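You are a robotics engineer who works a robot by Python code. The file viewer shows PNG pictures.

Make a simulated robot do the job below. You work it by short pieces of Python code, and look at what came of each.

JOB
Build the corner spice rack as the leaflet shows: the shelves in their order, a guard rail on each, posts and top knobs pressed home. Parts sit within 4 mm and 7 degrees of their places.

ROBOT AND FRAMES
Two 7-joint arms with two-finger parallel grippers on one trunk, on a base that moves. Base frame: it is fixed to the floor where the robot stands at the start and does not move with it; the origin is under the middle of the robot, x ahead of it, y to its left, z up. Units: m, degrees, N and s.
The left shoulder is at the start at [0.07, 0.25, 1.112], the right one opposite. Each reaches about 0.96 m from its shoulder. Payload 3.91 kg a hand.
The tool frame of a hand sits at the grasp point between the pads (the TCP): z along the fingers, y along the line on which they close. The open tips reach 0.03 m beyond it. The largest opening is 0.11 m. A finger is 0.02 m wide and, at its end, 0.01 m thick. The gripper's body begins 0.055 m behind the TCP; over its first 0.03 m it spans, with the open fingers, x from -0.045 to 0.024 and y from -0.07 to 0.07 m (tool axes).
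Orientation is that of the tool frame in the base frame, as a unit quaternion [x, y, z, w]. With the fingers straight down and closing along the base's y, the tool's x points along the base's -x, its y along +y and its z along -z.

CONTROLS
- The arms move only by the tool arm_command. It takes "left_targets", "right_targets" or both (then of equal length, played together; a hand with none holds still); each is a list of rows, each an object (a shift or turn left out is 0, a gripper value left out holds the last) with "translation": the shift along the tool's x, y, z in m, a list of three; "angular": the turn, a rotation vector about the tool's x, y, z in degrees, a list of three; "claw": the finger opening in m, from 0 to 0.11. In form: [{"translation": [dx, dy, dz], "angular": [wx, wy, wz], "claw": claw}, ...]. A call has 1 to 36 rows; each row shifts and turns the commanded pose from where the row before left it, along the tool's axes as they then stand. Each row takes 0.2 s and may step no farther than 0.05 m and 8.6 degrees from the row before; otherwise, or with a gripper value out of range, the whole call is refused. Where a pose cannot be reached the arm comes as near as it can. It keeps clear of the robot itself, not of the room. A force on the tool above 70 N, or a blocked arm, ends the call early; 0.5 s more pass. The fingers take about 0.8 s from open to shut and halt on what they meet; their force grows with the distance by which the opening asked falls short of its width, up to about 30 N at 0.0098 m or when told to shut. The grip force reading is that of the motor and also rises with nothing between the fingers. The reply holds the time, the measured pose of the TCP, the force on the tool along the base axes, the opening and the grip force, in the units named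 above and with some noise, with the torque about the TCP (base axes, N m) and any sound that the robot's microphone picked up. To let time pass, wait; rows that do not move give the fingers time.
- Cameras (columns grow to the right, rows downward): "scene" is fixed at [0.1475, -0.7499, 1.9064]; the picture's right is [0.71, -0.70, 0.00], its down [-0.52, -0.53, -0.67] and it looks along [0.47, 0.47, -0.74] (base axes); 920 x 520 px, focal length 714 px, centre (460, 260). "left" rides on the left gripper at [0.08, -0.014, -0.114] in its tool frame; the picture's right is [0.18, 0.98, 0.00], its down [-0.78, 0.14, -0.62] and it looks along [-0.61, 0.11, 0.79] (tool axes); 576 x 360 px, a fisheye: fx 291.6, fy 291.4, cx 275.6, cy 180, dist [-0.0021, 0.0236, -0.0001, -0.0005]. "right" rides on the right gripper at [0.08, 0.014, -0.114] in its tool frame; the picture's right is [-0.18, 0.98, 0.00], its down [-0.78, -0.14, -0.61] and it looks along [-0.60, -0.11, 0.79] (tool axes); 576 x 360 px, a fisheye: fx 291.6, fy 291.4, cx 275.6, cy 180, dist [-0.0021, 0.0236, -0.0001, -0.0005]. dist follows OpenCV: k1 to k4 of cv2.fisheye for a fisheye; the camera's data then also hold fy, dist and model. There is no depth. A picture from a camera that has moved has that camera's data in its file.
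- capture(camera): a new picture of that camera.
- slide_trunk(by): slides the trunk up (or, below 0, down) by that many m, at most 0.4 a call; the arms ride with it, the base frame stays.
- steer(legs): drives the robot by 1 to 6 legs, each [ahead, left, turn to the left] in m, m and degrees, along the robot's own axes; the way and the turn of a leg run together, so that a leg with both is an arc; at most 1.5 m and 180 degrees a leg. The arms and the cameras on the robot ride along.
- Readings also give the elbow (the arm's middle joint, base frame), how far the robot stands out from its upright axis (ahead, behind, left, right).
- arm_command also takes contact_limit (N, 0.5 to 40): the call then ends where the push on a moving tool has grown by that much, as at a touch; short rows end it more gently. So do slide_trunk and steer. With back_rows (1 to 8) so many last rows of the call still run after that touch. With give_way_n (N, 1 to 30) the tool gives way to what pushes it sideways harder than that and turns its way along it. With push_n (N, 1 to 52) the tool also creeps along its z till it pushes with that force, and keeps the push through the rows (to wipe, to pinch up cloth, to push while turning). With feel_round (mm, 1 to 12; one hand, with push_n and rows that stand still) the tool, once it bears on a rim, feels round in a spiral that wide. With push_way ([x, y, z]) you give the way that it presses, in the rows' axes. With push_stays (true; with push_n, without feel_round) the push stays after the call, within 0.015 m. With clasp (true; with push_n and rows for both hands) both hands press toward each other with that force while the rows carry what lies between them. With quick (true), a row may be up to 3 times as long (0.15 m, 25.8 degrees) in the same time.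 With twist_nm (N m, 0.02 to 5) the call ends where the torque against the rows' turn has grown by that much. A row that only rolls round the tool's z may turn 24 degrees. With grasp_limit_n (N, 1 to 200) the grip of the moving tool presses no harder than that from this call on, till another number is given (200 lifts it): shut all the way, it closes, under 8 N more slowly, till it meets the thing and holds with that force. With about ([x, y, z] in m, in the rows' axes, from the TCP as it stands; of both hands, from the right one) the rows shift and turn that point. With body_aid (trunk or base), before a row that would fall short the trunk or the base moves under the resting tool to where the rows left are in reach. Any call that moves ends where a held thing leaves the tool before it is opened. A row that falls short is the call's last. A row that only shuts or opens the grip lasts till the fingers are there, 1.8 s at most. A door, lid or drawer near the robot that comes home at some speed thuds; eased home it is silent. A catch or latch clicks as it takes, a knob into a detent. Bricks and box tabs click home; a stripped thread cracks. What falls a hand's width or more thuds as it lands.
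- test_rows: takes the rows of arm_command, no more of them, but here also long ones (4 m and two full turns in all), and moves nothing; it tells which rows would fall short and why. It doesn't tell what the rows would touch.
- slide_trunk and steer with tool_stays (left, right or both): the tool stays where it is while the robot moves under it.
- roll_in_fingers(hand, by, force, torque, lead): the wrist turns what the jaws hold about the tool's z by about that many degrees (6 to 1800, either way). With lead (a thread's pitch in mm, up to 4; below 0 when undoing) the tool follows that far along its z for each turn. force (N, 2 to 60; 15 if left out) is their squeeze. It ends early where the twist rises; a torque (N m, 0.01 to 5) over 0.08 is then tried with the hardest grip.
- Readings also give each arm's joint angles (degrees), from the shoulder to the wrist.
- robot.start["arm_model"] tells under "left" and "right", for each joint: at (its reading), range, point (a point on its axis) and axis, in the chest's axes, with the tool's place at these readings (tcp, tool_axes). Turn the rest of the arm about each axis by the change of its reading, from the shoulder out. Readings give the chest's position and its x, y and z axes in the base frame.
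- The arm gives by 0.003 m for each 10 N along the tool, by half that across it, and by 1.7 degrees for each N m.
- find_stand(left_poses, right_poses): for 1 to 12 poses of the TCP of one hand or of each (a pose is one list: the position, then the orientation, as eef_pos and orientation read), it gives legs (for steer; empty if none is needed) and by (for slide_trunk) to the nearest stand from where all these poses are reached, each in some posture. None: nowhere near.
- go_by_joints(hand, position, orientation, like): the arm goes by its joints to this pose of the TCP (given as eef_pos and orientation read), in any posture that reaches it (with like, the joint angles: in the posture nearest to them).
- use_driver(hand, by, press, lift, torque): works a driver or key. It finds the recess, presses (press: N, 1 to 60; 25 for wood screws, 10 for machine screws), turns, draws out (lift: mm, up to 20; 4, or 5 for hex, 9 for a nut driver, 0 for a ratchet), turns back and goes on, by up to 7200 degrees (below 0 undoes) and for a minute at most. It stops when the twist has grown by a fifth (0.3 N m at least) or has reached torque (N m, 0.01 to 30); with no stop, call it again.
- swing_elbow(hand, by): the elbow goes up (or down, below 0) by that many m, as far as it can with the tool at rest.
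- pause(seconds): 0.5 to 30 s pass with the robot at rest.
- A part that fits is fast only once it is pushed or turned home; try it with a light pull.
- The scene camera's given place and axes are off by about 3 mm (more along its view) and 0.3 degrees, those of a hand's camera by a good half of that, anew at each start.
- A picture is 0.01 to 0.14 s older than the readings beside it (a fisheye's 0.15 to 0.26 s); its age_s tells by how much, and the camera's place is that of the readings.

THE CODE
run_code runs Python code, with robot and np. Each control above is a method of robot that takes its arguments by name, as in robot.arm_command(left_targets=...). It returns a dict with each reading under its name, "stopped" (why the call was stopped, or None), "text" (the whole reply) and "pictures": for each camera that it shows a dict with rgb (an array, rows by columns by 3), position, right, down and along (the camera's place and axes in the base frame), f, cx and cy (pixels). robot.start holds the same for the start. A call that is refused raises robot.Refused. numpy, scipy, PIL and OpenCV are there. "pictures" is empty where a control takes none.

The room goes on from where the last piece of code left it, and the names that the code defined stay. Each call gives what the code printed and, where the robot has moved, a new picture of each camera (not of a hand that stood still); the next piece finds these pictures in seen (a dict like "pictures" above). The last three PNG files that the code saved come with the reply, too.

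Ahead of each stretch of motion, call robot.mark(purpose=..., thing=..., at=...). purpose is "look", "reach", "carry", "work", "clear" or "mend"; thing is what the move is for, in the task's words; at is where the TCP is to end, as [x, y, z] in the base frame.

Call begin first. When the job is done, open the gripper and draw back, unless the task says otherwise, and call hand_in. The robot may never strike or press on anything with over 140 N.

Request:
begin()

```text
The code runs in /workdir/runs/start0.
clock: 0.0
left_eef_pos: [0.4738, 0.1634, 1.0169]
left_orientation: [0.0, 1.0, 0.0, -0.001]
left_ft_force: [0.5, -0.1, -0.5]
left_ft_torque: [0.01, 0.0, -0.01]
left_finger_gap: 0.11
left_gripper_force: 0.2
left_joint angles: [77.2, 38.9, -58.4, 120.1, 92.9, -115.2, 79.1]
left_elbow: [0.384, 0.4891, 1.05]
right_eef_pos: [0.454, -0.2132, 1.0537]
right_orientation: [-0.001, 1.0, 0.0, 0.0]
right_ft_force: [-0.2, -0.3, 0.7]
right_ft_torque: [0.02, -0.02, -0.01]
right_finger_gap: 0.1098
right_gripper_force: 0.2
right_joint angles: [82.6, 47.3, -57.6, 122.9, -79.3, 115.2, -103.4]
right_elbow: [0.3513, -0.5322, 1.0847]
trunk travel left (down, up): [-0.547, 0.393]
robot x, y, heading: [-0.0008, 0.0008, -0.0]
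stands out: [0.52, 0.29, 0.57, 0.614]
chest position: [0.0042, -0.0005, 1.1112]
chest axes: [[1.0, 0.0, -0.0037], [0.0, 1.0, 0.0002], [0.0037, -0.0002, 1.0]]
at 0 s; pictures: scene, right, left
```

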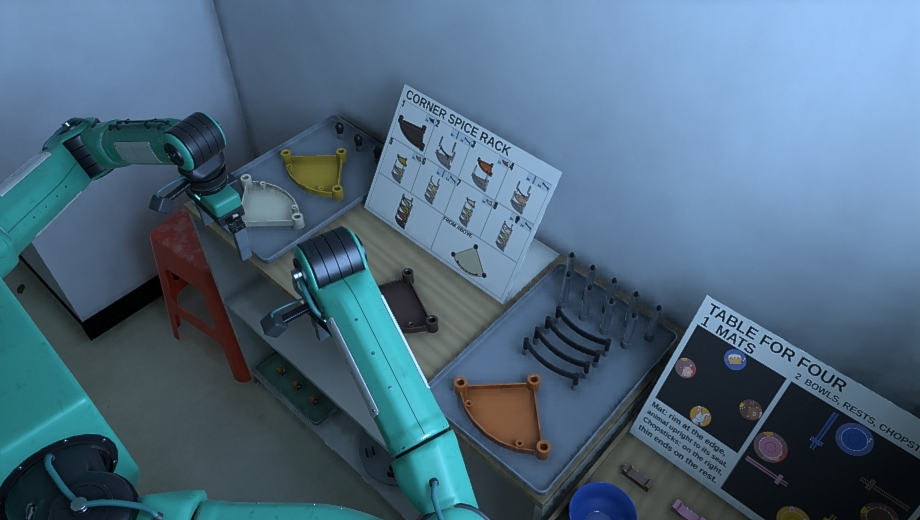

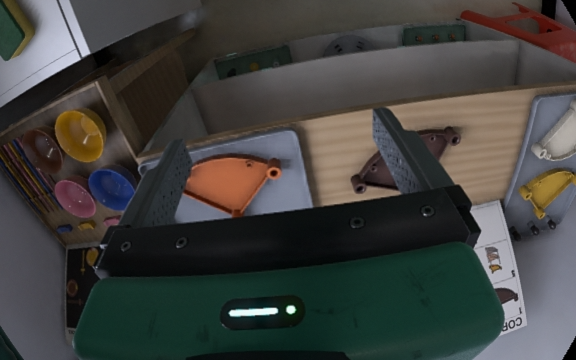

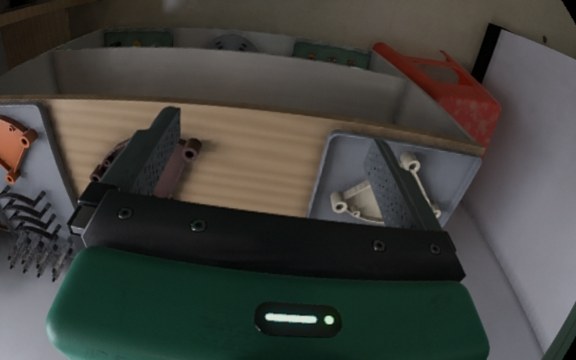

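```python
from PIL import Image
import cv2
print(robot.start.keys())
P=robot.start['pictures']
for k,v in P.items():
    print(k,{a:b for a,b in v.items() if a!='rgb'})
def crop(img,box,s,name):
    im=Image.fromarray(img).crop(box)
    im=im.resize((int(im.width*s),int(im.height*s)),Image.LANCZOS); im.save(name)
crop(P['scene']['rgb'],(355,75,575,310),5,'a.png')
crop(P['scene']['rgb'],(425,235,690,500),4.5,'b.png')
crop(P['scene']['rgb'],(200,100,400,270),6,'c.png')
print(robot.start['arm_model'])
```

```text
dict_keys(['stopped', 'text', 'clock', 'left_eef_pos', 'left_orientation', 'left_ft_force', 'left_ft_torque', 'left_finger_gap', 'left_gripper_force', 'left_joint angles', 'left_elbow', 'right_eef_pos', 'right_orientation', 'right_ft_force', 'right_ft_torque', 'right_finger_gap', 'right_gripper_force', 'right_joint angles', 'right_elbow', 'trunk travel left (down, up)', 'robot x, y, heading', 'stands out', 'chest position', 'chest axes', 'pictures', 'arm_model'])
scene {'position': array([ 0.1475, -0.7499,  1.9064]), 'right': array([ 0.7111, -0.7031,  0.    ]), 'down': array([-0.5237, -0.5296, -0.6673]), 'along': array([ 0.4692,  0.4745, -0.7448]), 'f': 714.3, 'cx': 460.0, 'cy': 260.0, 'age_s': 0.028}
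right {'position': array([ 0.3733, -0.198 ,  1.1675]), 'right': array([ 1.795e-01,  9.838e-01, -5.000e-04]), 'down': array([ 0.7762, -0.1413,  0.6143]), 'along': array([ 0.6044, -0.1106, -0.789 ]), 'f': 291.6, 'cx': 275.6, 'cy': 180.0, 'fy': 291.4, 'dist': array([-0.0021,  0.0236, -0.0001, -0.0005]), 'model': 'fisheye', 'age_s': 0.193}
left {'position': array([0.3932, 0.1506, 1.1305]), 'right': array([-1.789e-01,  9.838e-01, -6.000e-04]), 'down': array([0.777 , 0.1417, 0.6134]), 'along': array([ 0.6035,  0.1093, -0.7898]), 'f': 291.6, 'cx': 275.6, 'cy': 180.0, 'fy': 291.4, 'dist': array([-0.0021,  0.0236, -0.0001, -0.0005]), 'model': 'fisheye', 'age_s': 0.216}
{'left': {'at': [77.22, 38.86, -58.38, 120.09, 92.88, -115.23, 79.06], 'range': [[-66.0, 170.0], [-23.0, 147.0], [-147.0, 147.0], [2.0, 144.0], [-164.0, 164.0], [-115.0, 115.0], [-172.0, 172.0]], 'point': [[0.0658, 0.1746, 0.0005], [0.0658, 0.2502, 0.0005], [0.1571, 0.3255, -0.0198], [0.3826, 0.4879, -0.0594], [0.4221, 0.387, -0.0077], [0.4646, 0.1635, 0.0998], [0.4649, 0.1635, 0.0448]], 'axis': [[0.0, -1.0, 0.0002], [0.2176, 0.0002, 0.976], [-0.76, -0.6274, 0.1695], [0.1358, -0.4085, -0.9026], [-0.1688, 0.8882, -0.4274], [-0.9818, -0.1896, -0.0062], [-0.0064, 0.0001, 1.0]], 'slides': [False, False, False, False, False, False, False], 'tcp': [0.4658, 0.1635, -0.0902], 'tool_axes': [[-1.0, 0.0002, -0.0064], [0.0002, 1.0, -0.0001], [0.0064, -0.0001, -1.0]]}, 'right': {'at': [82.59, 47.28, -57.64, 122.92, -79.25, 115.18, -103.43], 'range': [[-66.0, 170.0], [-23.0, 147.0], [-147.0, 147.0], [2.0, 144.0], [-164.0, 164.0], [-115.0, 115.0], [-172.0, 172.0]], 'point': [[0.0658, -0.1742, 0.0006], [0.0658, -0.2498, 0.0006], [0.1466, -0.3379, -0.0095], [0.3487, -0.5322, -0.0242], [0.392, -0.4341, 0.0298], [0.4442, -0.2126, 0.1371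], [0.4445, -0.2126, 0.0821]], 'axis': [[0.0, -1.0, 0.0002], [-0.1253, -0.0002, -0.9921], [0.673, -0.7347, -0.0848], [-0.2843, -0.3629, 0.8874], [0.2074, 0.8804, 0.4265], [-0.9726, 0.2322, -0.0065], [0.0066, -0.0004, -1.0]], 'slides': [False, False, False, False, False, False, False], 'tcp': [0.4454, -0.2126, -0.0529], 'tool_axes': [[-1.0, 0.0, -0.0066], [0.0, 1.0, -0.0004], [0.0066, -0.0004, -1.0]]}}
at 0 s; pictures: a.png, b.png, c.png
```

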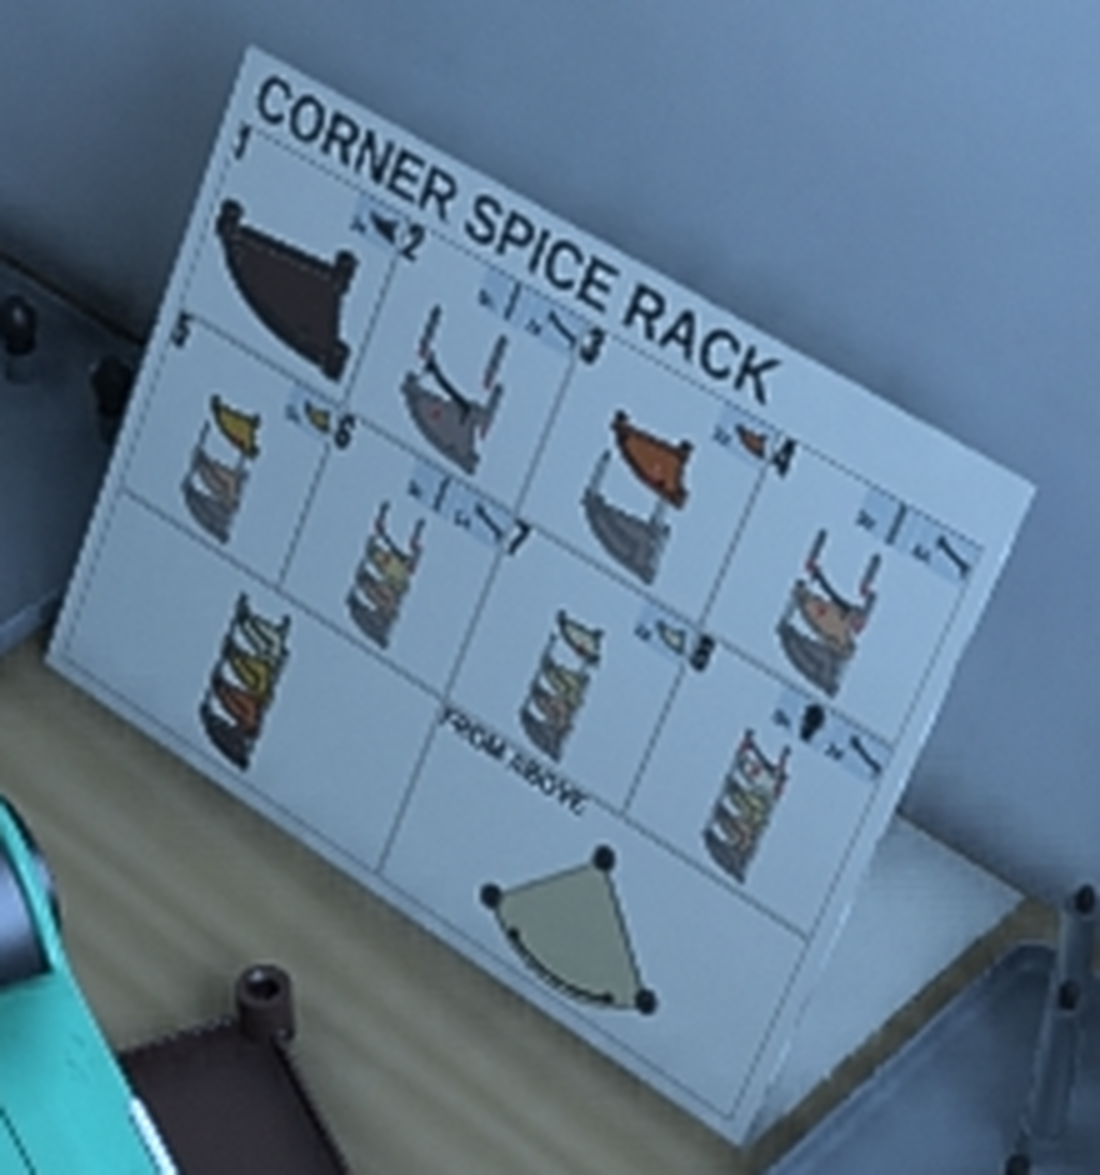

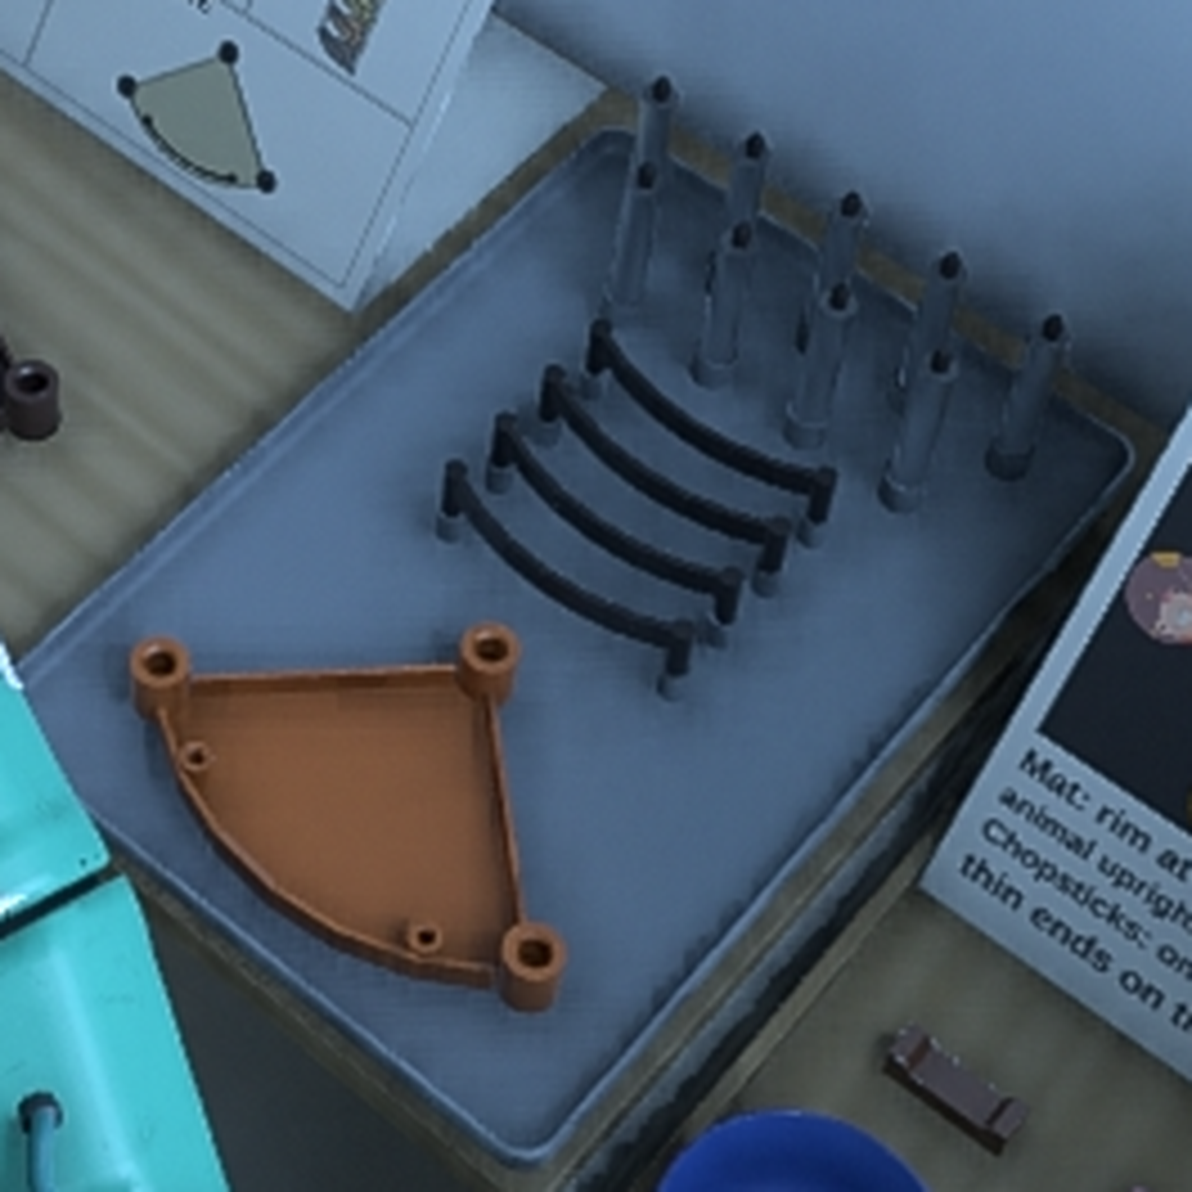

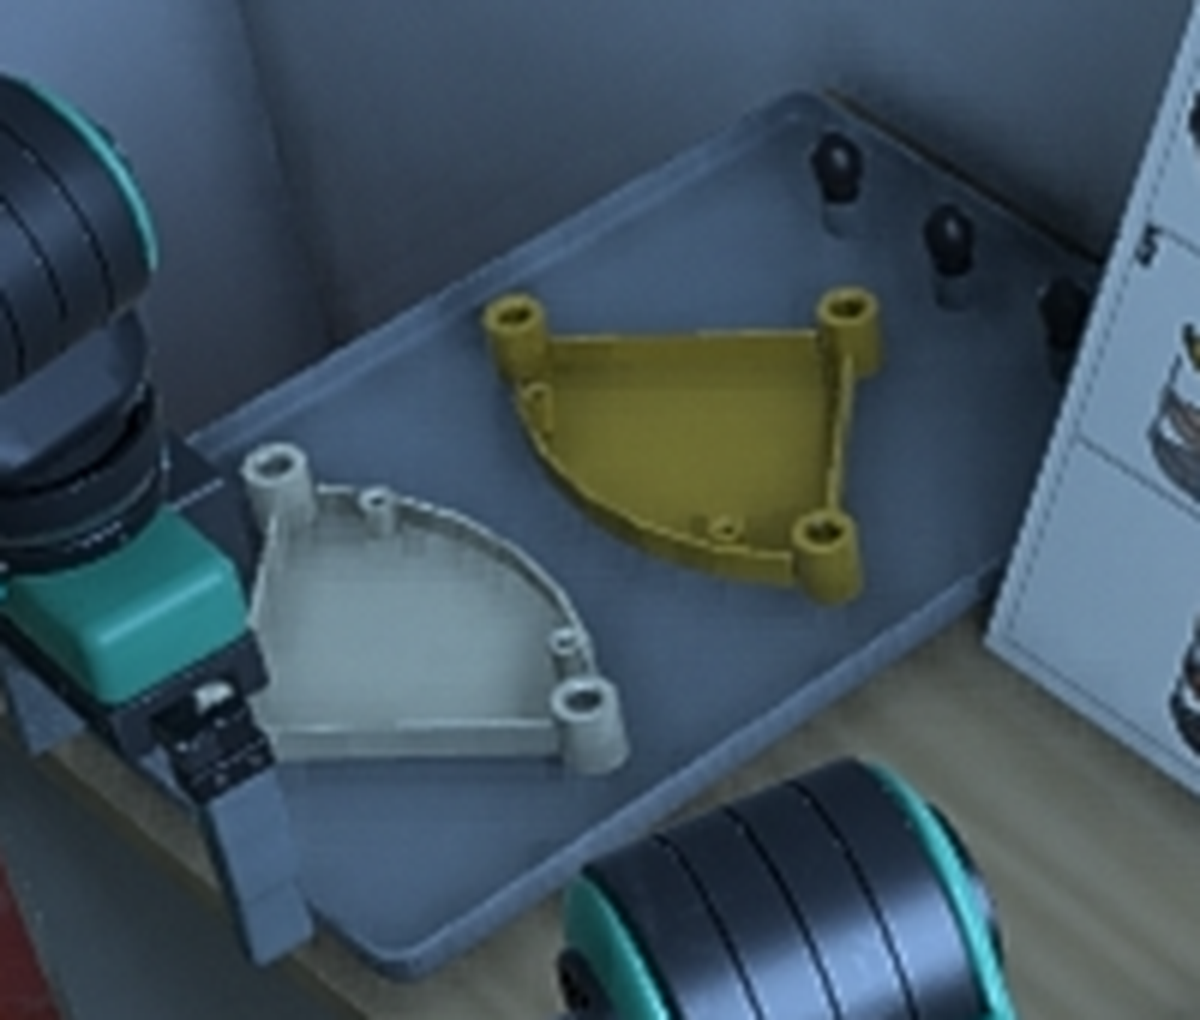

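```python
from scipy.spatial.transform import Rotation as Rot
def avg(cam,n=8):
    L=[robot.capture(camera=cam) for i in range(n)]
    c=dict(L[-1]['pictures'][cam])
    c['rgb']=np.clip(np.mean([l['pictures'][cam]['rgb'].astype(float) for l in L],0)+.5,0,255).astype(np.uint8)
    for k in ('position','right','down','along'):
        c[k]=np.mean([l['pictures'][cam][k] for l in L],0)
    return c,L[-1]
S0,r=avg('scene');print(r['text'])
R0,_=avg('right');L0,_=avg('left')
def crop(img,box,s,name,gam=1.0,grid=0):
    from PIL import ImageDraw
    a=(255*(img/255.)**gam).astype(np.uint8)
    im=Image.fromarray(a).crop(box)
    im=im.resize((int(im.width*s),int(im.height*s)),Image.BICUBIC)
    if grid:
        d=ImageDraw.Draw(im)
        for x in range((box[0]//grid+1)*grid,box[2],grid):
            X=(x+.5-box[0])*s; d.line([(X,0),(X,10)],fill=(255,255,0)); d.text((X+2,10),str(x),fill=(255,255,0))
            for y in range((box[1]//grid+1)*grid,box[3],grid):
                Y=(y+.5-box[1])*s; d.point([(X,Y),(X+1,Y),(X,Y+1),(X-1,Y),(X,Y-1)],fill=(255,0,0))
        for y in range((box[1]//grid+1)*grid,box[3],grid):
            Y=(y+.5-box[1])*s; d.line([(0,Y),(10,Y)],fill=(255,255,0)); d.text((12,Y-4),str(y),fill=(255,255,0))
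    im.save(name)
crop(R0['rgb'],(0,0,576,360),2.5,'a.png',.8)
crop(L0['rgb'],(0,0,576,360),2.5,'b.png',.7)
crop(S0['rgb'],(355,75,575,310),5,'c.png')
```

```text
taken
at 0 s; pictures: a.png, b.png, c.png
```

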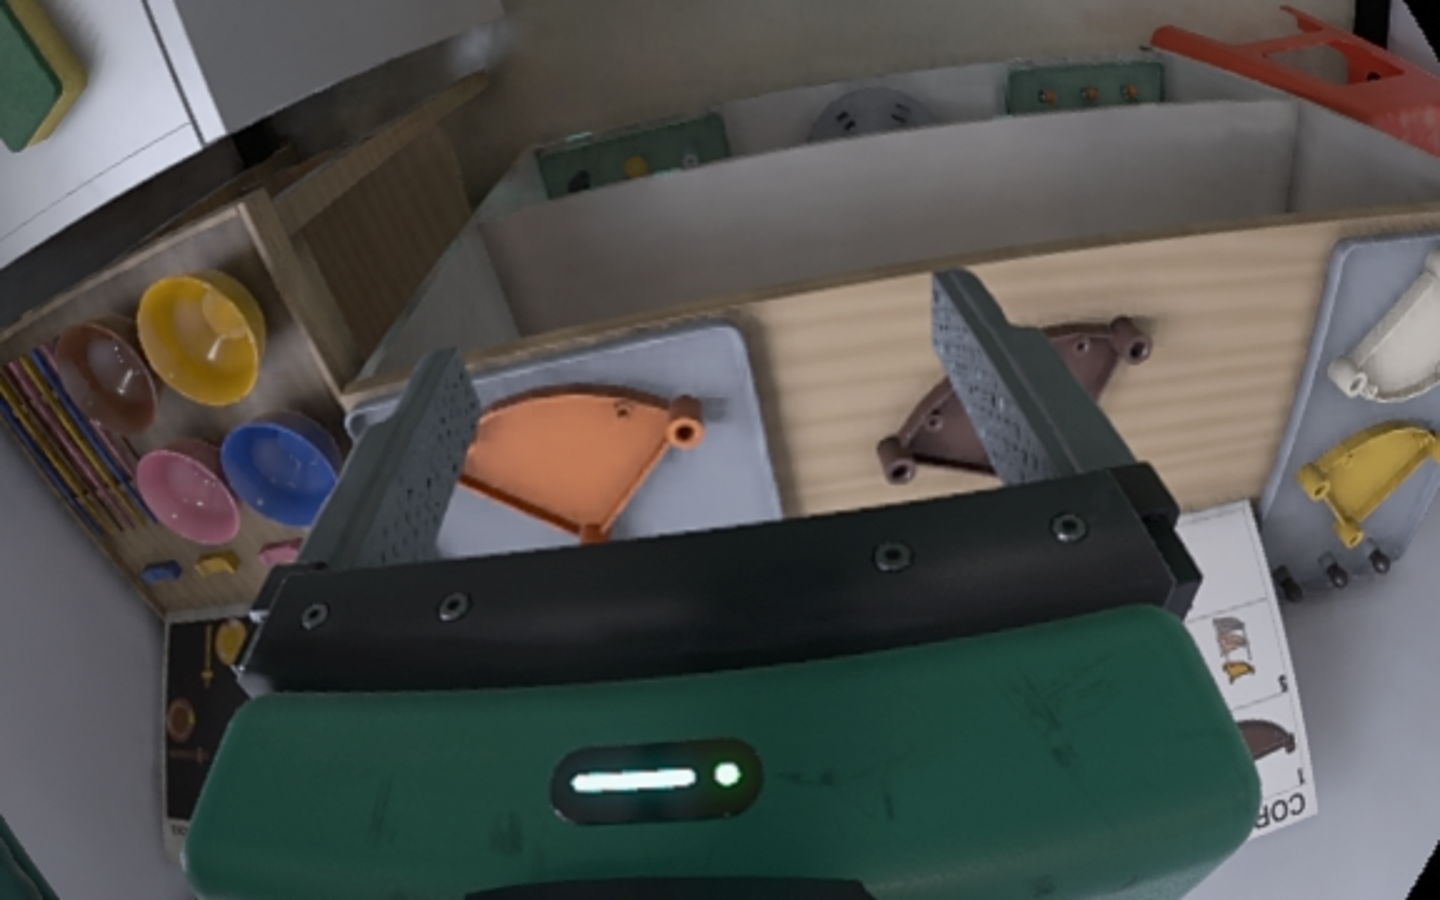

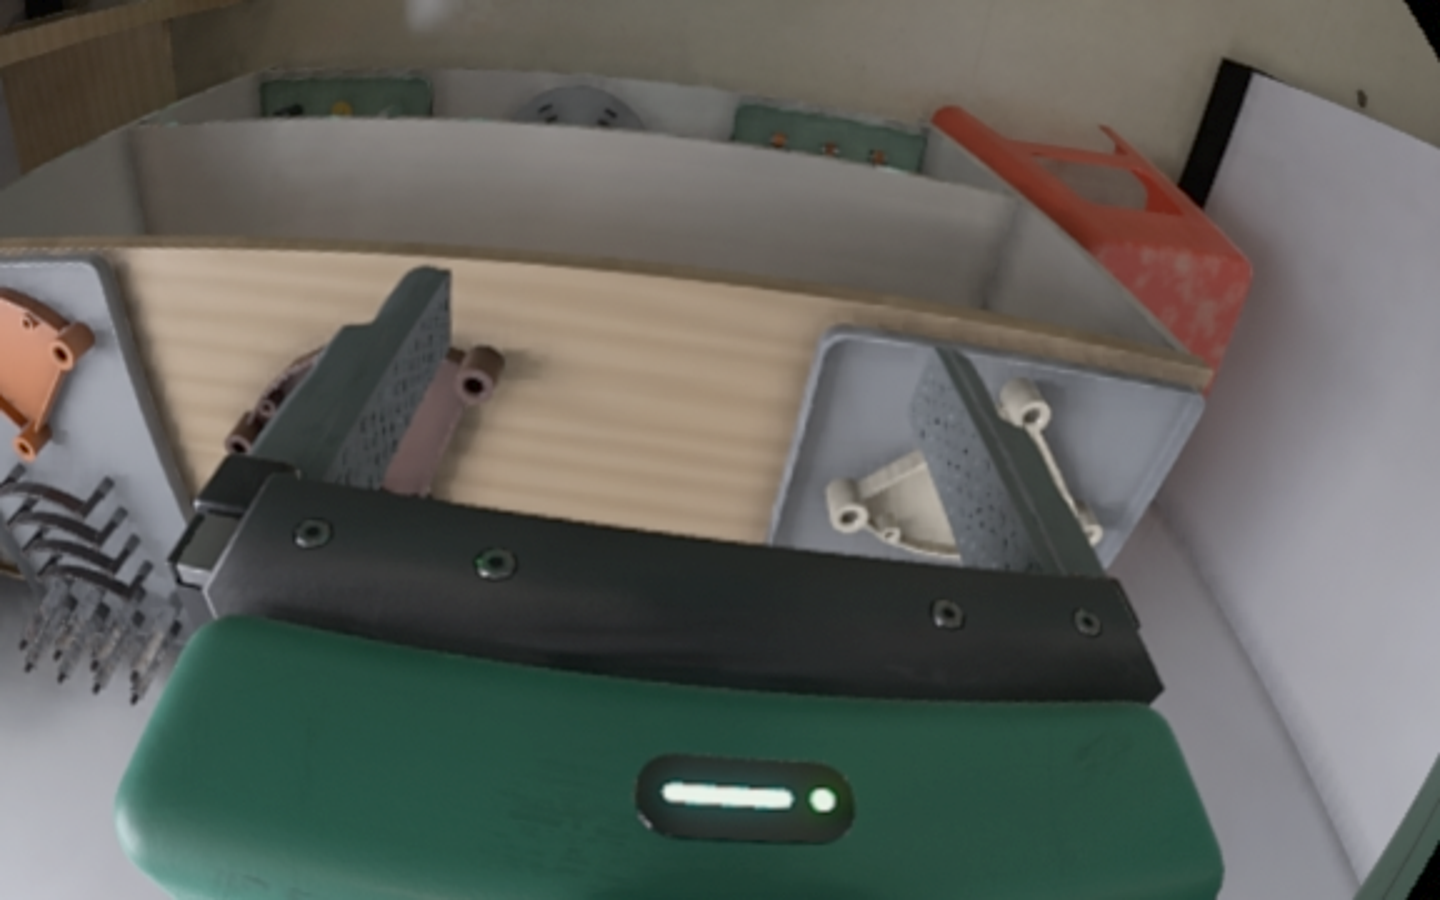

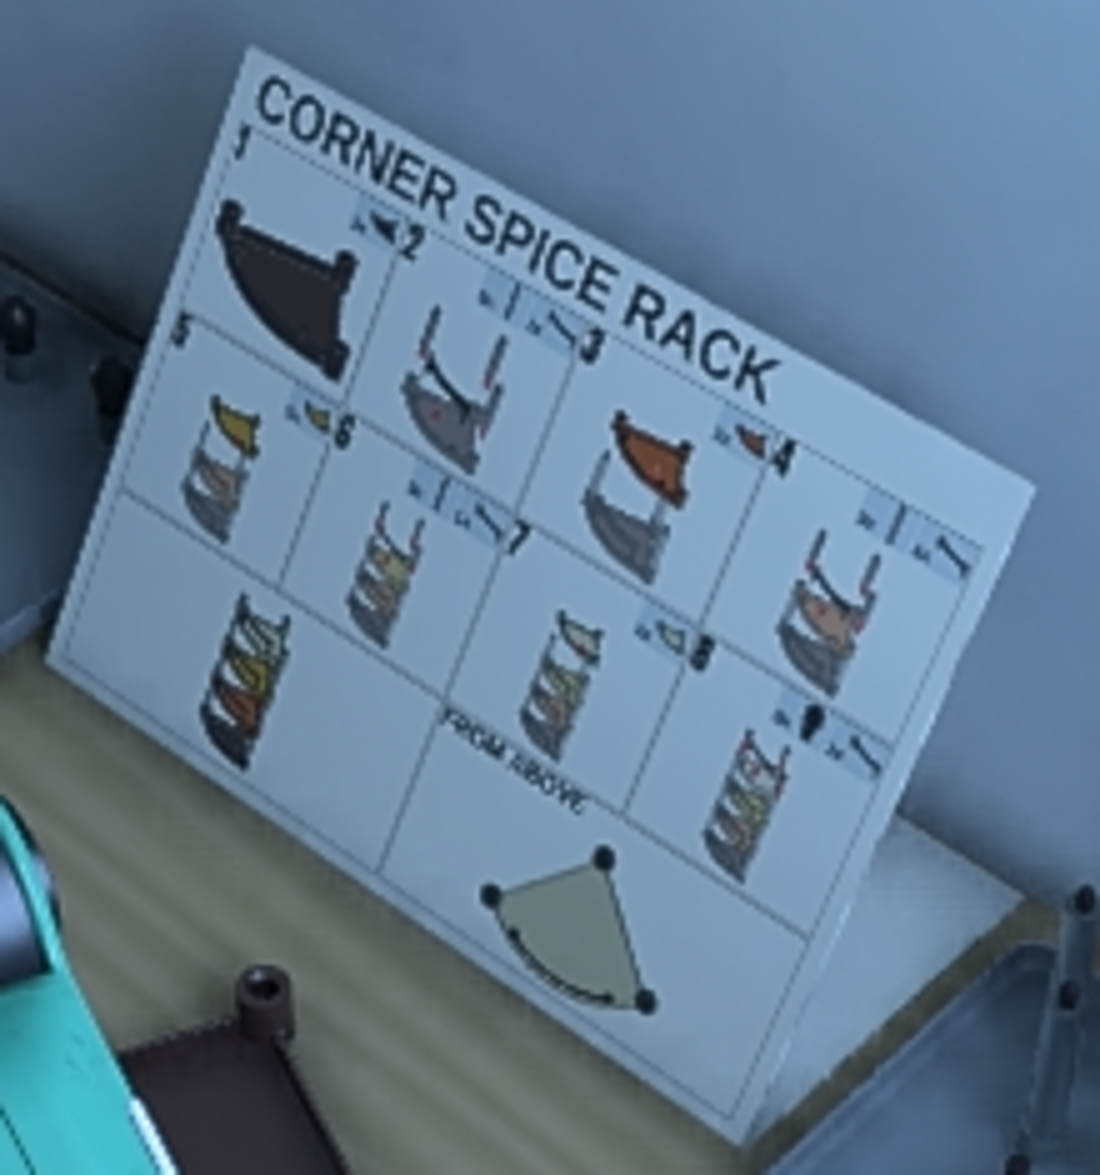

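```python
def ray(c,u,v):
    if c.get('model')=='fisheye':
        x=(u-c['cx'])/c['f']; y=(v-c['cy'])/c['fy']; td=np.hypot(x,y); k=c['dist']; t=td
        for i in range(20):
            t-= (t*(1+k[0]*t**2+k[1]*t**4+k[2]*t**6+k[3]*t**8)-td)/(1+3*k[0]*t**2+5*k[1]*t**4+7*k[2]*t**6+9*k[3]*t**8)
        s=np.sin(t)/max(td,1e-12); d=c['right']*x*s+c['down']*y*s+c['along']*np.cos(t)
    else:
        d=c['right']*(u-c['cx'])/c['f']+c['down']*(v-c['cy'])/c['f']+c['along']
    return np.array(c['position']),d/np.linalg.norm(d)
def proj(c,p):
    p=np.asarray(p,float); d=p-c['position']; x=d@c['right'];y=d@c['down'];z=d@c['along']
    if c.get('model')=='fisheye':
        r=np.hypot(x,y); t=np.arctan2(r,z);k=c['dist']; td=t*(1+k[0]*t**2+k[1]*t**4+k[2]*t**6+k[3]*t**8); s=td/np.maximum(r,1e-12)
        return np.stack([c['cx']+c['f']*x*s,c['cy']+c['fy']*y*s],-1)
    return np.stack([c['cx']+c['f']*x/z,c['cy']+c['f']*y/z],-1)
def onz(c,u,v,z):
    o,d=ray(c,u,v); return o+d*(z-o[2])/d[2]
def tri(obs):
    A=np.zeros((3,3));b=np.zeros(3)
    for c,u,v in obs:
        o,d=ray(c,u,v);M=np.eye(3)-np.outer(d,d);A+=M;b+=M@o
    p=np.linalg.solve(A,b)
    return p,[np.round(proj(c,p)-[u,v],1) for c,u,v in obs]
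def multi(items,name,half=14,s=12,gam=.7,cols=4,marks=None):
    from PIL import ImageDraw
    W=2*half*s; n=len(items); rows=(n+cols-1)//cols
    out=Image.new('RGB',(W*min(cols,n),W*rows))
    for i,(c,u,v) in enumerate(items):
        u0=int(round(u));v0=int(round(v))
        crop(c['rgb'],(u0-half,v0-half,u0+half,v0+half),s,'/tmp/t.png',gam,grid=5)
        im=Image.open('/tmp/t.png').convert('RGB')
        if marks:
            d=ImageDraw.Draw(im);X=(u+.5-(u0-half))*s;Y=(v+.5-(v0-half))*s
            d.line([(X-5,Y),(X+5,Y)],fill=(0,255,0));d.line([(X,Y-5),(X,Y+5)],fill=(0,255,0))
        out.paste(im,((i%cols)*W,(i//cols)*W))
    out.save(name)
np.set_printoptions(precision=4,suppress=True,linewidth=160)
it=[(S0,460.3,382),(R0,273.6,172.3),(L0,24.5,140.6),(S0,533.6,379),(L0,10.3,178.6),(S0,431.8,319.7),(R0,359.4,187.5),(L0,94.6,177.3),(S0,297,216.2),(L0,339,206),(R0,542.6,153),(S0,407.2,272)]
multi(it,'a.png',marks=1)
for ob in [it[0:3],it[3:5],it[5:8],it[8:11],[(R0,454.5,139),(L0,189.4,153.3)]]:
    print(tri(ob))
```

```text
(array([ 0.646 , -0.2499,  0.7879]), [array([ 1.3, -1.2]), array([ 0.8, -1.1]), array([-0.6, -1. ])])
(array([ 0.747 , -0.3376,  0.7855]), [array([ 0.7, -1.5]), array([-0.2, -1.5])])
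(array([ 0.7069, -0.1087,  0.7846]), [array([ 1.2, -0.6]), array([ 1.1, -1.2]), array([-0.7, -0.3])])
(array([0.6883, 0.3079, 0.7898]), [array([ 1.4, -0.4]), array([-0.4,  0.2]), array([ 0.9, -1.5])])
(array([0.6355, 0.0661, 0.7808]), [array([-0.1, -0.5]), array([-0.1,  0.6])])
at 0 s; pictures: t.png, a.png
```

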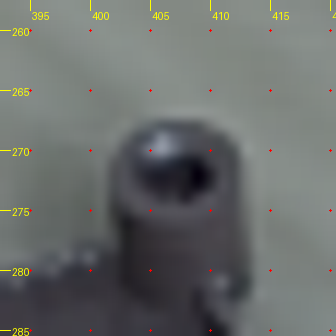

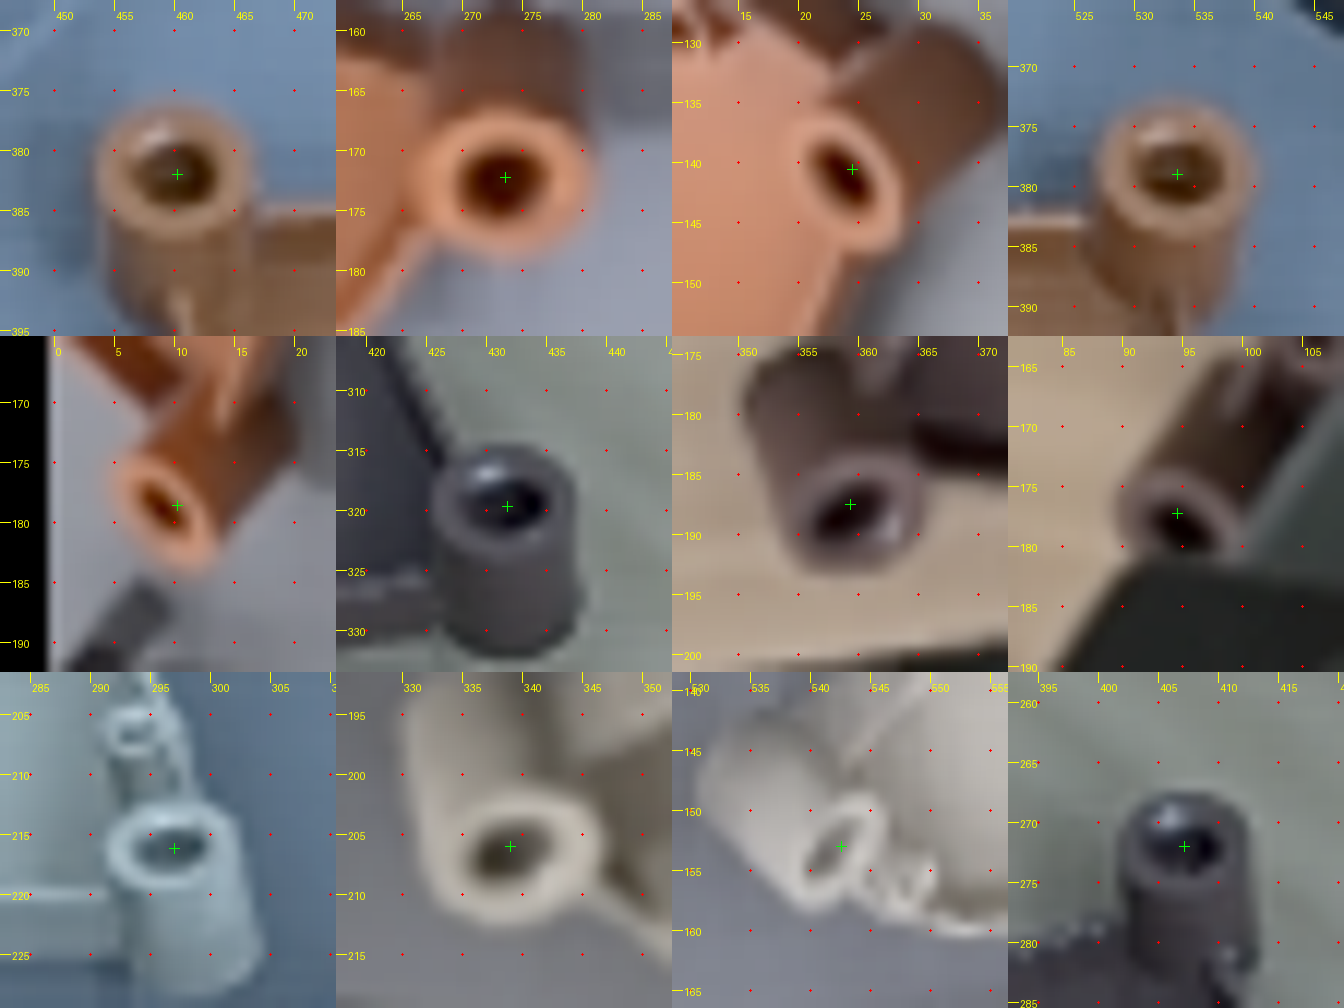

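```python
crop(S0['rgb'],(550,245,670,355),11,'a.png',.7,grid=10)
crop(S0['rgb'],(510,295,620,395),12,'b.png',.7,grid=10)
crop(L0['rgb'],(0,175,90,290),11,'c.png',.6,grid=10)
```

```text
at 0 s; pictures: a.png, b.png, c.png
```

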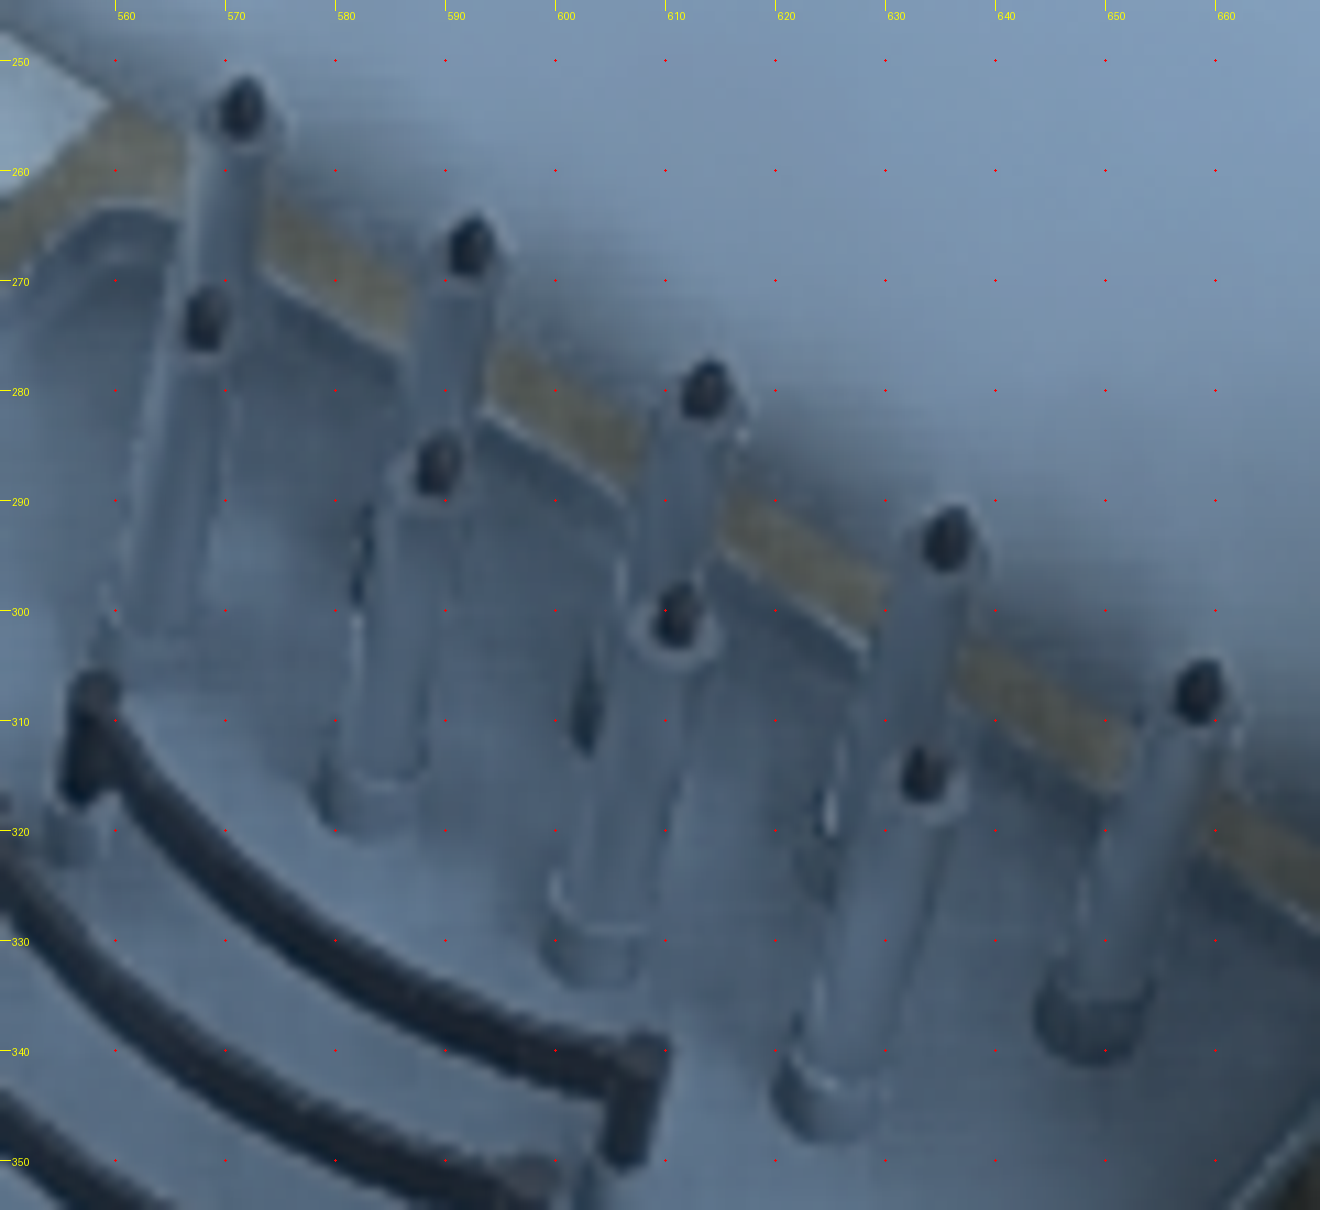

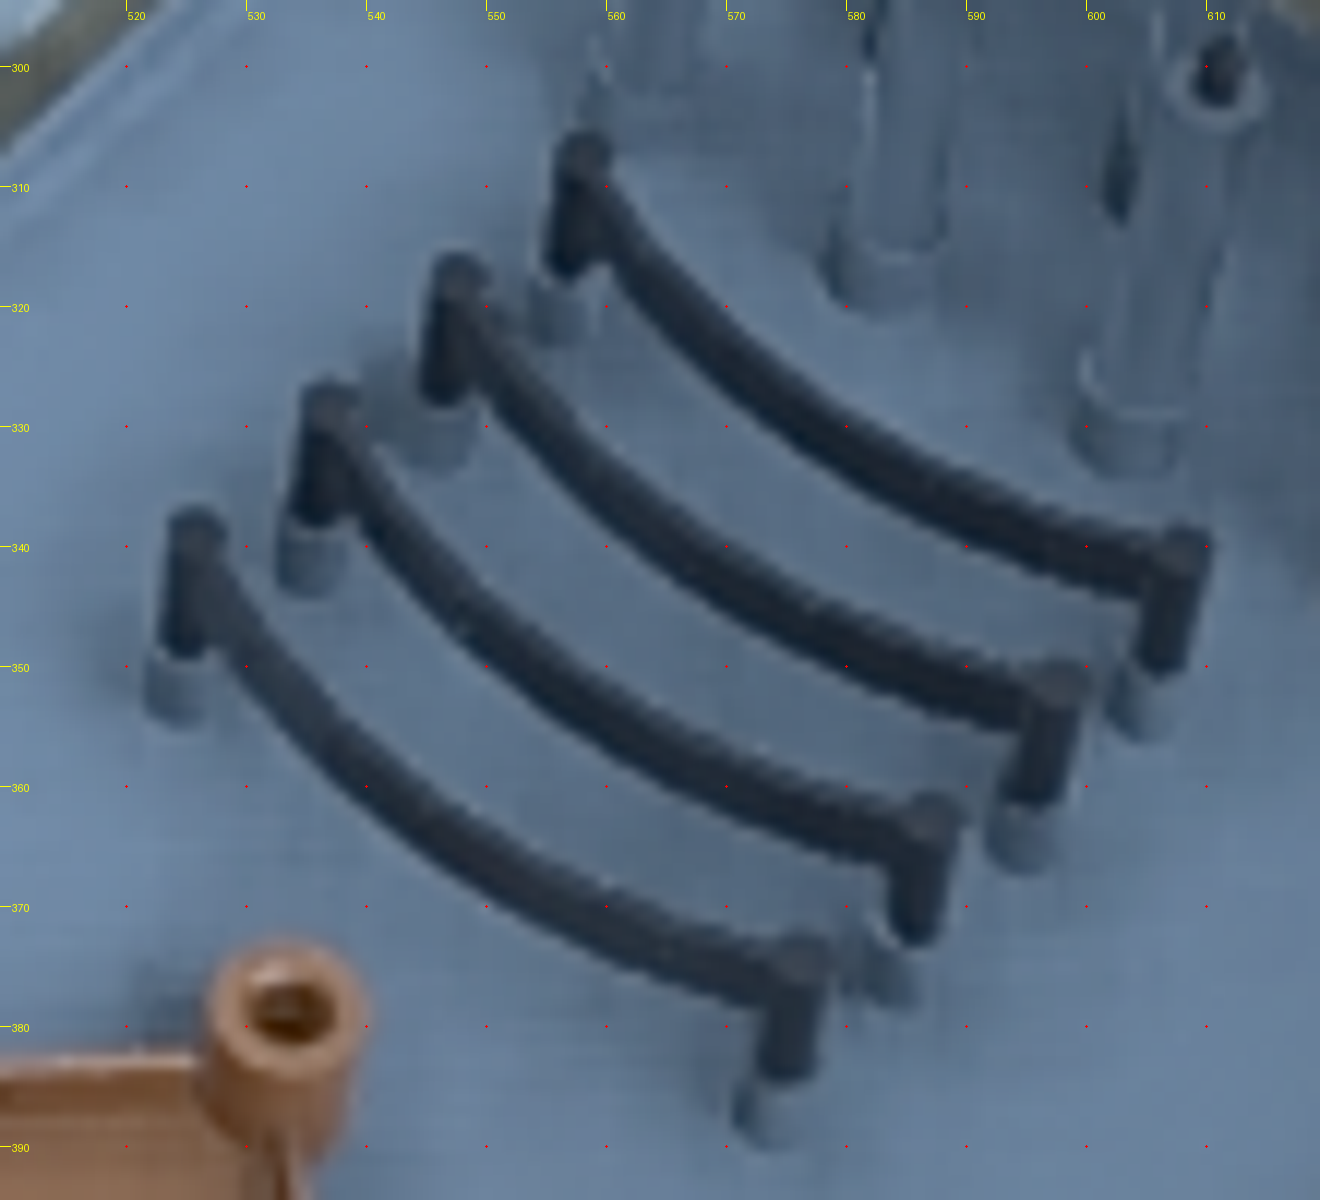

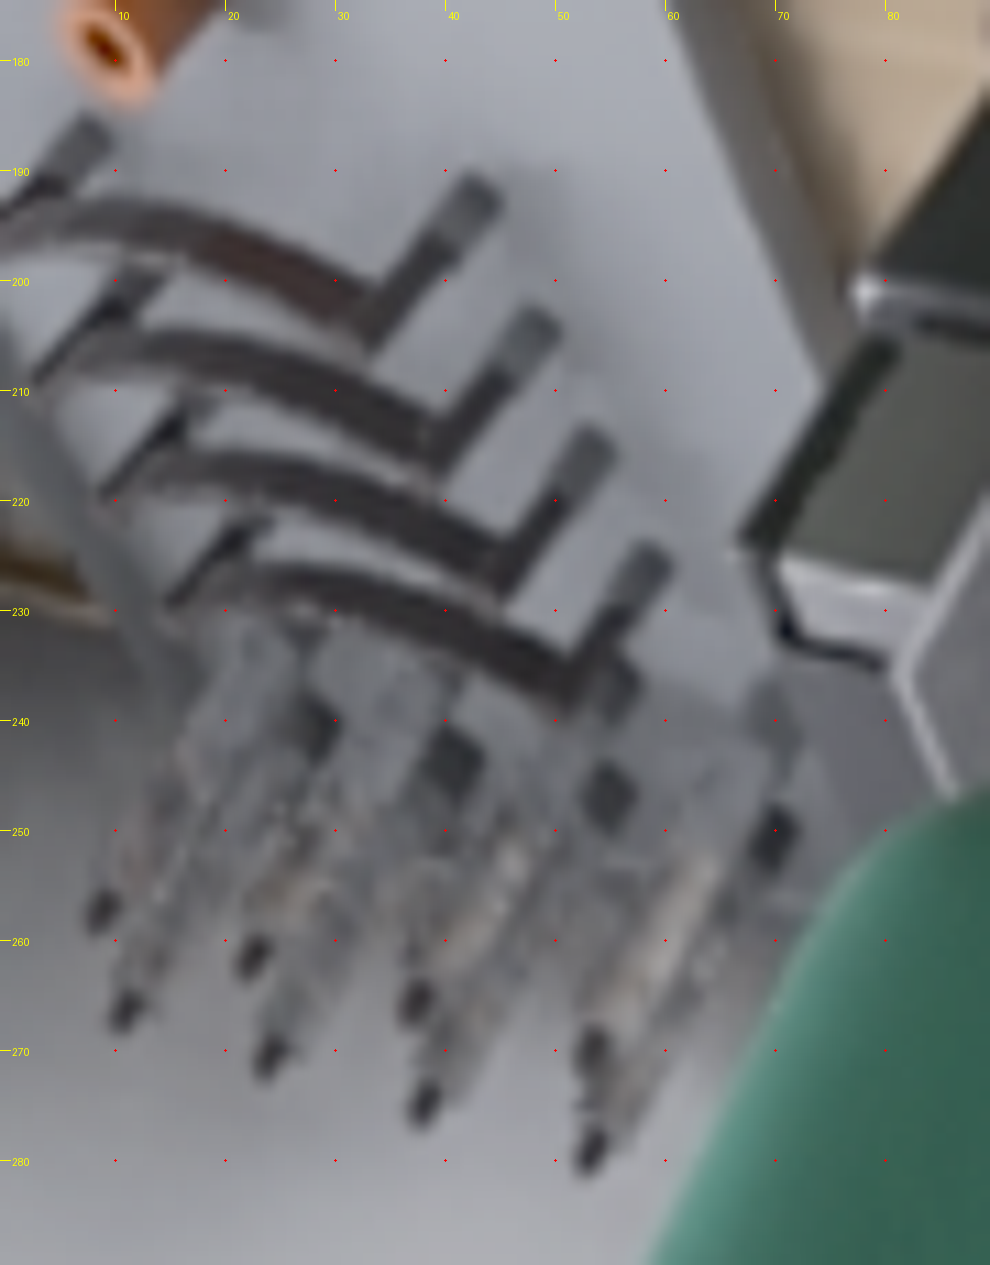

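```python
for c in (S0,R0,L0):
    c['cx']-=.5;c['cy']-=.5
postS=[(571.5,254.3),(592.5,267),(613.8,280),(635.8,293.5),(658.5,307.3),(568.3,273.5),(589.5,286.8),(611.2,300.5),(633.5,314.5)]
postL=[(53.3,279.2),(38,275),(24,270.6),(11,266.5),None,(53.5,270),(37.3,265.8),(22.5,261.5),(8.8,257.3)]
for a,b in zip(postS,postL):
    if b: print(tri([(S0,*a),(L0,*b)]))
print('holder',onz(S0,648.5,337.5,.753),onz(S0,624.5,344.5,.753))
railS=[(525.8,338.5),(536.8,328),(547.5,317.5),(558,307),(576.5,374),(587,362.5),(597.5,351.2),(608,340)]
railL=[(32,205.5),(38.5,216.8),(44.5,228),(50.3,238.5),None,(2.5,208.5),(8.5,219.2),(14.8,229.2)]
for a,b in zip(railS,railL):
    if b: print(tri([(S0,*a),(L0,*b)]))
print(tri([(S0,524,352.5),(L0,43.5,191.5)]),tri([(S0,524.8,347.7),(L0,39.7,196.3)]))
print('knobs')
for a,b in [((339.3,126),(552.3,225.5)),((357.8,138),(535,231))]:
    print(tri([(S0,*a),(R0,*b)]))
print('yellow')
for a,b in [((336.8,188.3),(526.5,196)),((341,150.8),(541,215))]:
    print(tri([(S0,*a),(R0,*b)]))
for n,a in dict(y1=(285.3,152),w1=(245.3,177),w2=(296.5,216),o3=(543,447),b0=(406.8,271.3),or1=(468,402.6),or2=(519.3,442.5)).items(): print(n,onz(S0,*a,.787))
print('w0',onz(L0,412.7,165,.787))
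print('leaflet',onz(S0,364,207,.75),onz(S0,503,304,.75),onz(S0,560,254,.75))
print(tri([(S0,404.5,84),(R0,527,325)]))
print('table',onz(S0,540,505,.75),onz(S0,683,331,.75),onz(S0,183,205,.75),onz(S0,338,114,.75))
crop(S0['rgb'],(325,112,390,170),18,'a.png',.6,grid=5)
crop(R0['rgb'],(500,160,576,250),12,'b.png',.7,grid=10)
```

```text
(array([ 0.9528, -0.2429,  0.8793]), [array([-0.4,  2.7]), array([0.6, 2.3])])
(array([ 0.9569, -0.2911,  0.8786]), [array([-0.4,  2.5]), array([0.5, 2.1])])
(array([ 0.9608, -0.3388,  0.8774]), [array([-0.4,  2.4]), array([0.5, 1.9])])
(array([ 0.9648, -0.3866,  0.8764]), [array([-0.4,  2.1]), array([0.4, 1.6])])
(array([ 0.9387, -0.2519,  0.8549]), [array([ 0.3, -1.9]), array([-0.4, -1.6])])
(array([ 0.9415, -0.302 ,  0.8553]), [array([ 0.4, -2. ]), array([-0.4, -1.7])])
(array([ 0.9443, -0.3517,  0.8552]), [array([ 0.4, -2.1]), array([-0.4, -1.7])])
(array([ 0.947 , -0.4011,  0.8553]), [array([ 0.5, -2.2]), array([-0.4, -1.6])])
holder [ 0.9941 -0.4246  0.753 ] [ 0.9468 -0.4014  0.753 ]
(array([ 0.7925, -0.2767,  0.805 ]), [array([ 0.5, -1.3]), array([-0.2, -1.3])])
(array([ 0.8264, -0.2745,  0.8035]), [array([ 0.4, -1.2]), array([-0.2, -1.1])])
(array([ 0.8602, -0.2724,  0.8036]), [array([ 0.4, -1.3]), array([-0.2, -1.2])])
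(array([ 0.8942, -0.2701,  0.8041]), [array([ 0.3, -1.3]), array([-0.2, -1.2])])
(array([ 0.8313, -0.392 ,  0.8045]), [array([ 0.3, -0.8]), array([-0.1, -0.7])])
(array([ 0.8647, -0.3901,  0.8049]), [array([ 0.3, -0.9]), array([-0.1, -0.7])])
(array([ 0.8993, -0.388 ,  0.8044]), [array([ 0.3, -0.8]), array([-0.1, -0.7])])
(array([ 0.7928, -0.2765,  0.7592]), [array([ 0.6, -1.6]), array([-0.2, -1.5])]) (array([ 0.7932, -0.2766,  0.7748]), [array([ 0.6, -1.5]), array([-0.2, -1.5])])
knobs
(array([0.9401, 0.4715, 0.8092]), [array([1. , 0.3]), array([ 0.8, -0.3])])
(array([0.9437, 0.4037, 0.8076]), [array([1.1, 0.5]), array([ 1. , -0.2])])
yellow
(array([0.7969, 0.2981, 0.805 ]), [array([1.6, 0.7]), array([ 1.5, -0.4])])
(array([0.8896, 0.4023, 0.8   ]), [array([1.1, 0.4]), array([ 1. , -0.3])])
y1 [0.7982 0.5107 0.787 ]
w1 [0.678  0.5016 0.787 ]
w2 [0.6861 0.3107 0.787 ]
o3 [ 0.6523 -0.4417  0.787 ]
b0 [0.7519 0.0167 0.787 ]
or1 [ 0.6225 -0.2911  0.787 ]
or2 [ 0.6298 -0.4077  0.787 ]
w0 [0.5895 0.4026 0.787 ]
leaflet [0.8333 0.2597 0.75  ] [ 0.8532 -0.1636  0.75  ] [ 1.0438 -0.1563  0.75  ]
(array([0.9692, 0.246 , 1.0276]), [array([0.3, 0.1]), array([ 0.3, -0. ])])
table [ 0.5859 -0.4968  0.75  ] [ 1.0584 -0.4628  0.75  ] [0.5373 0.5618 0.75  ] [1.0115 0.5833 0.75  ]
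at 0 s; pictures: a.png, b.png
```

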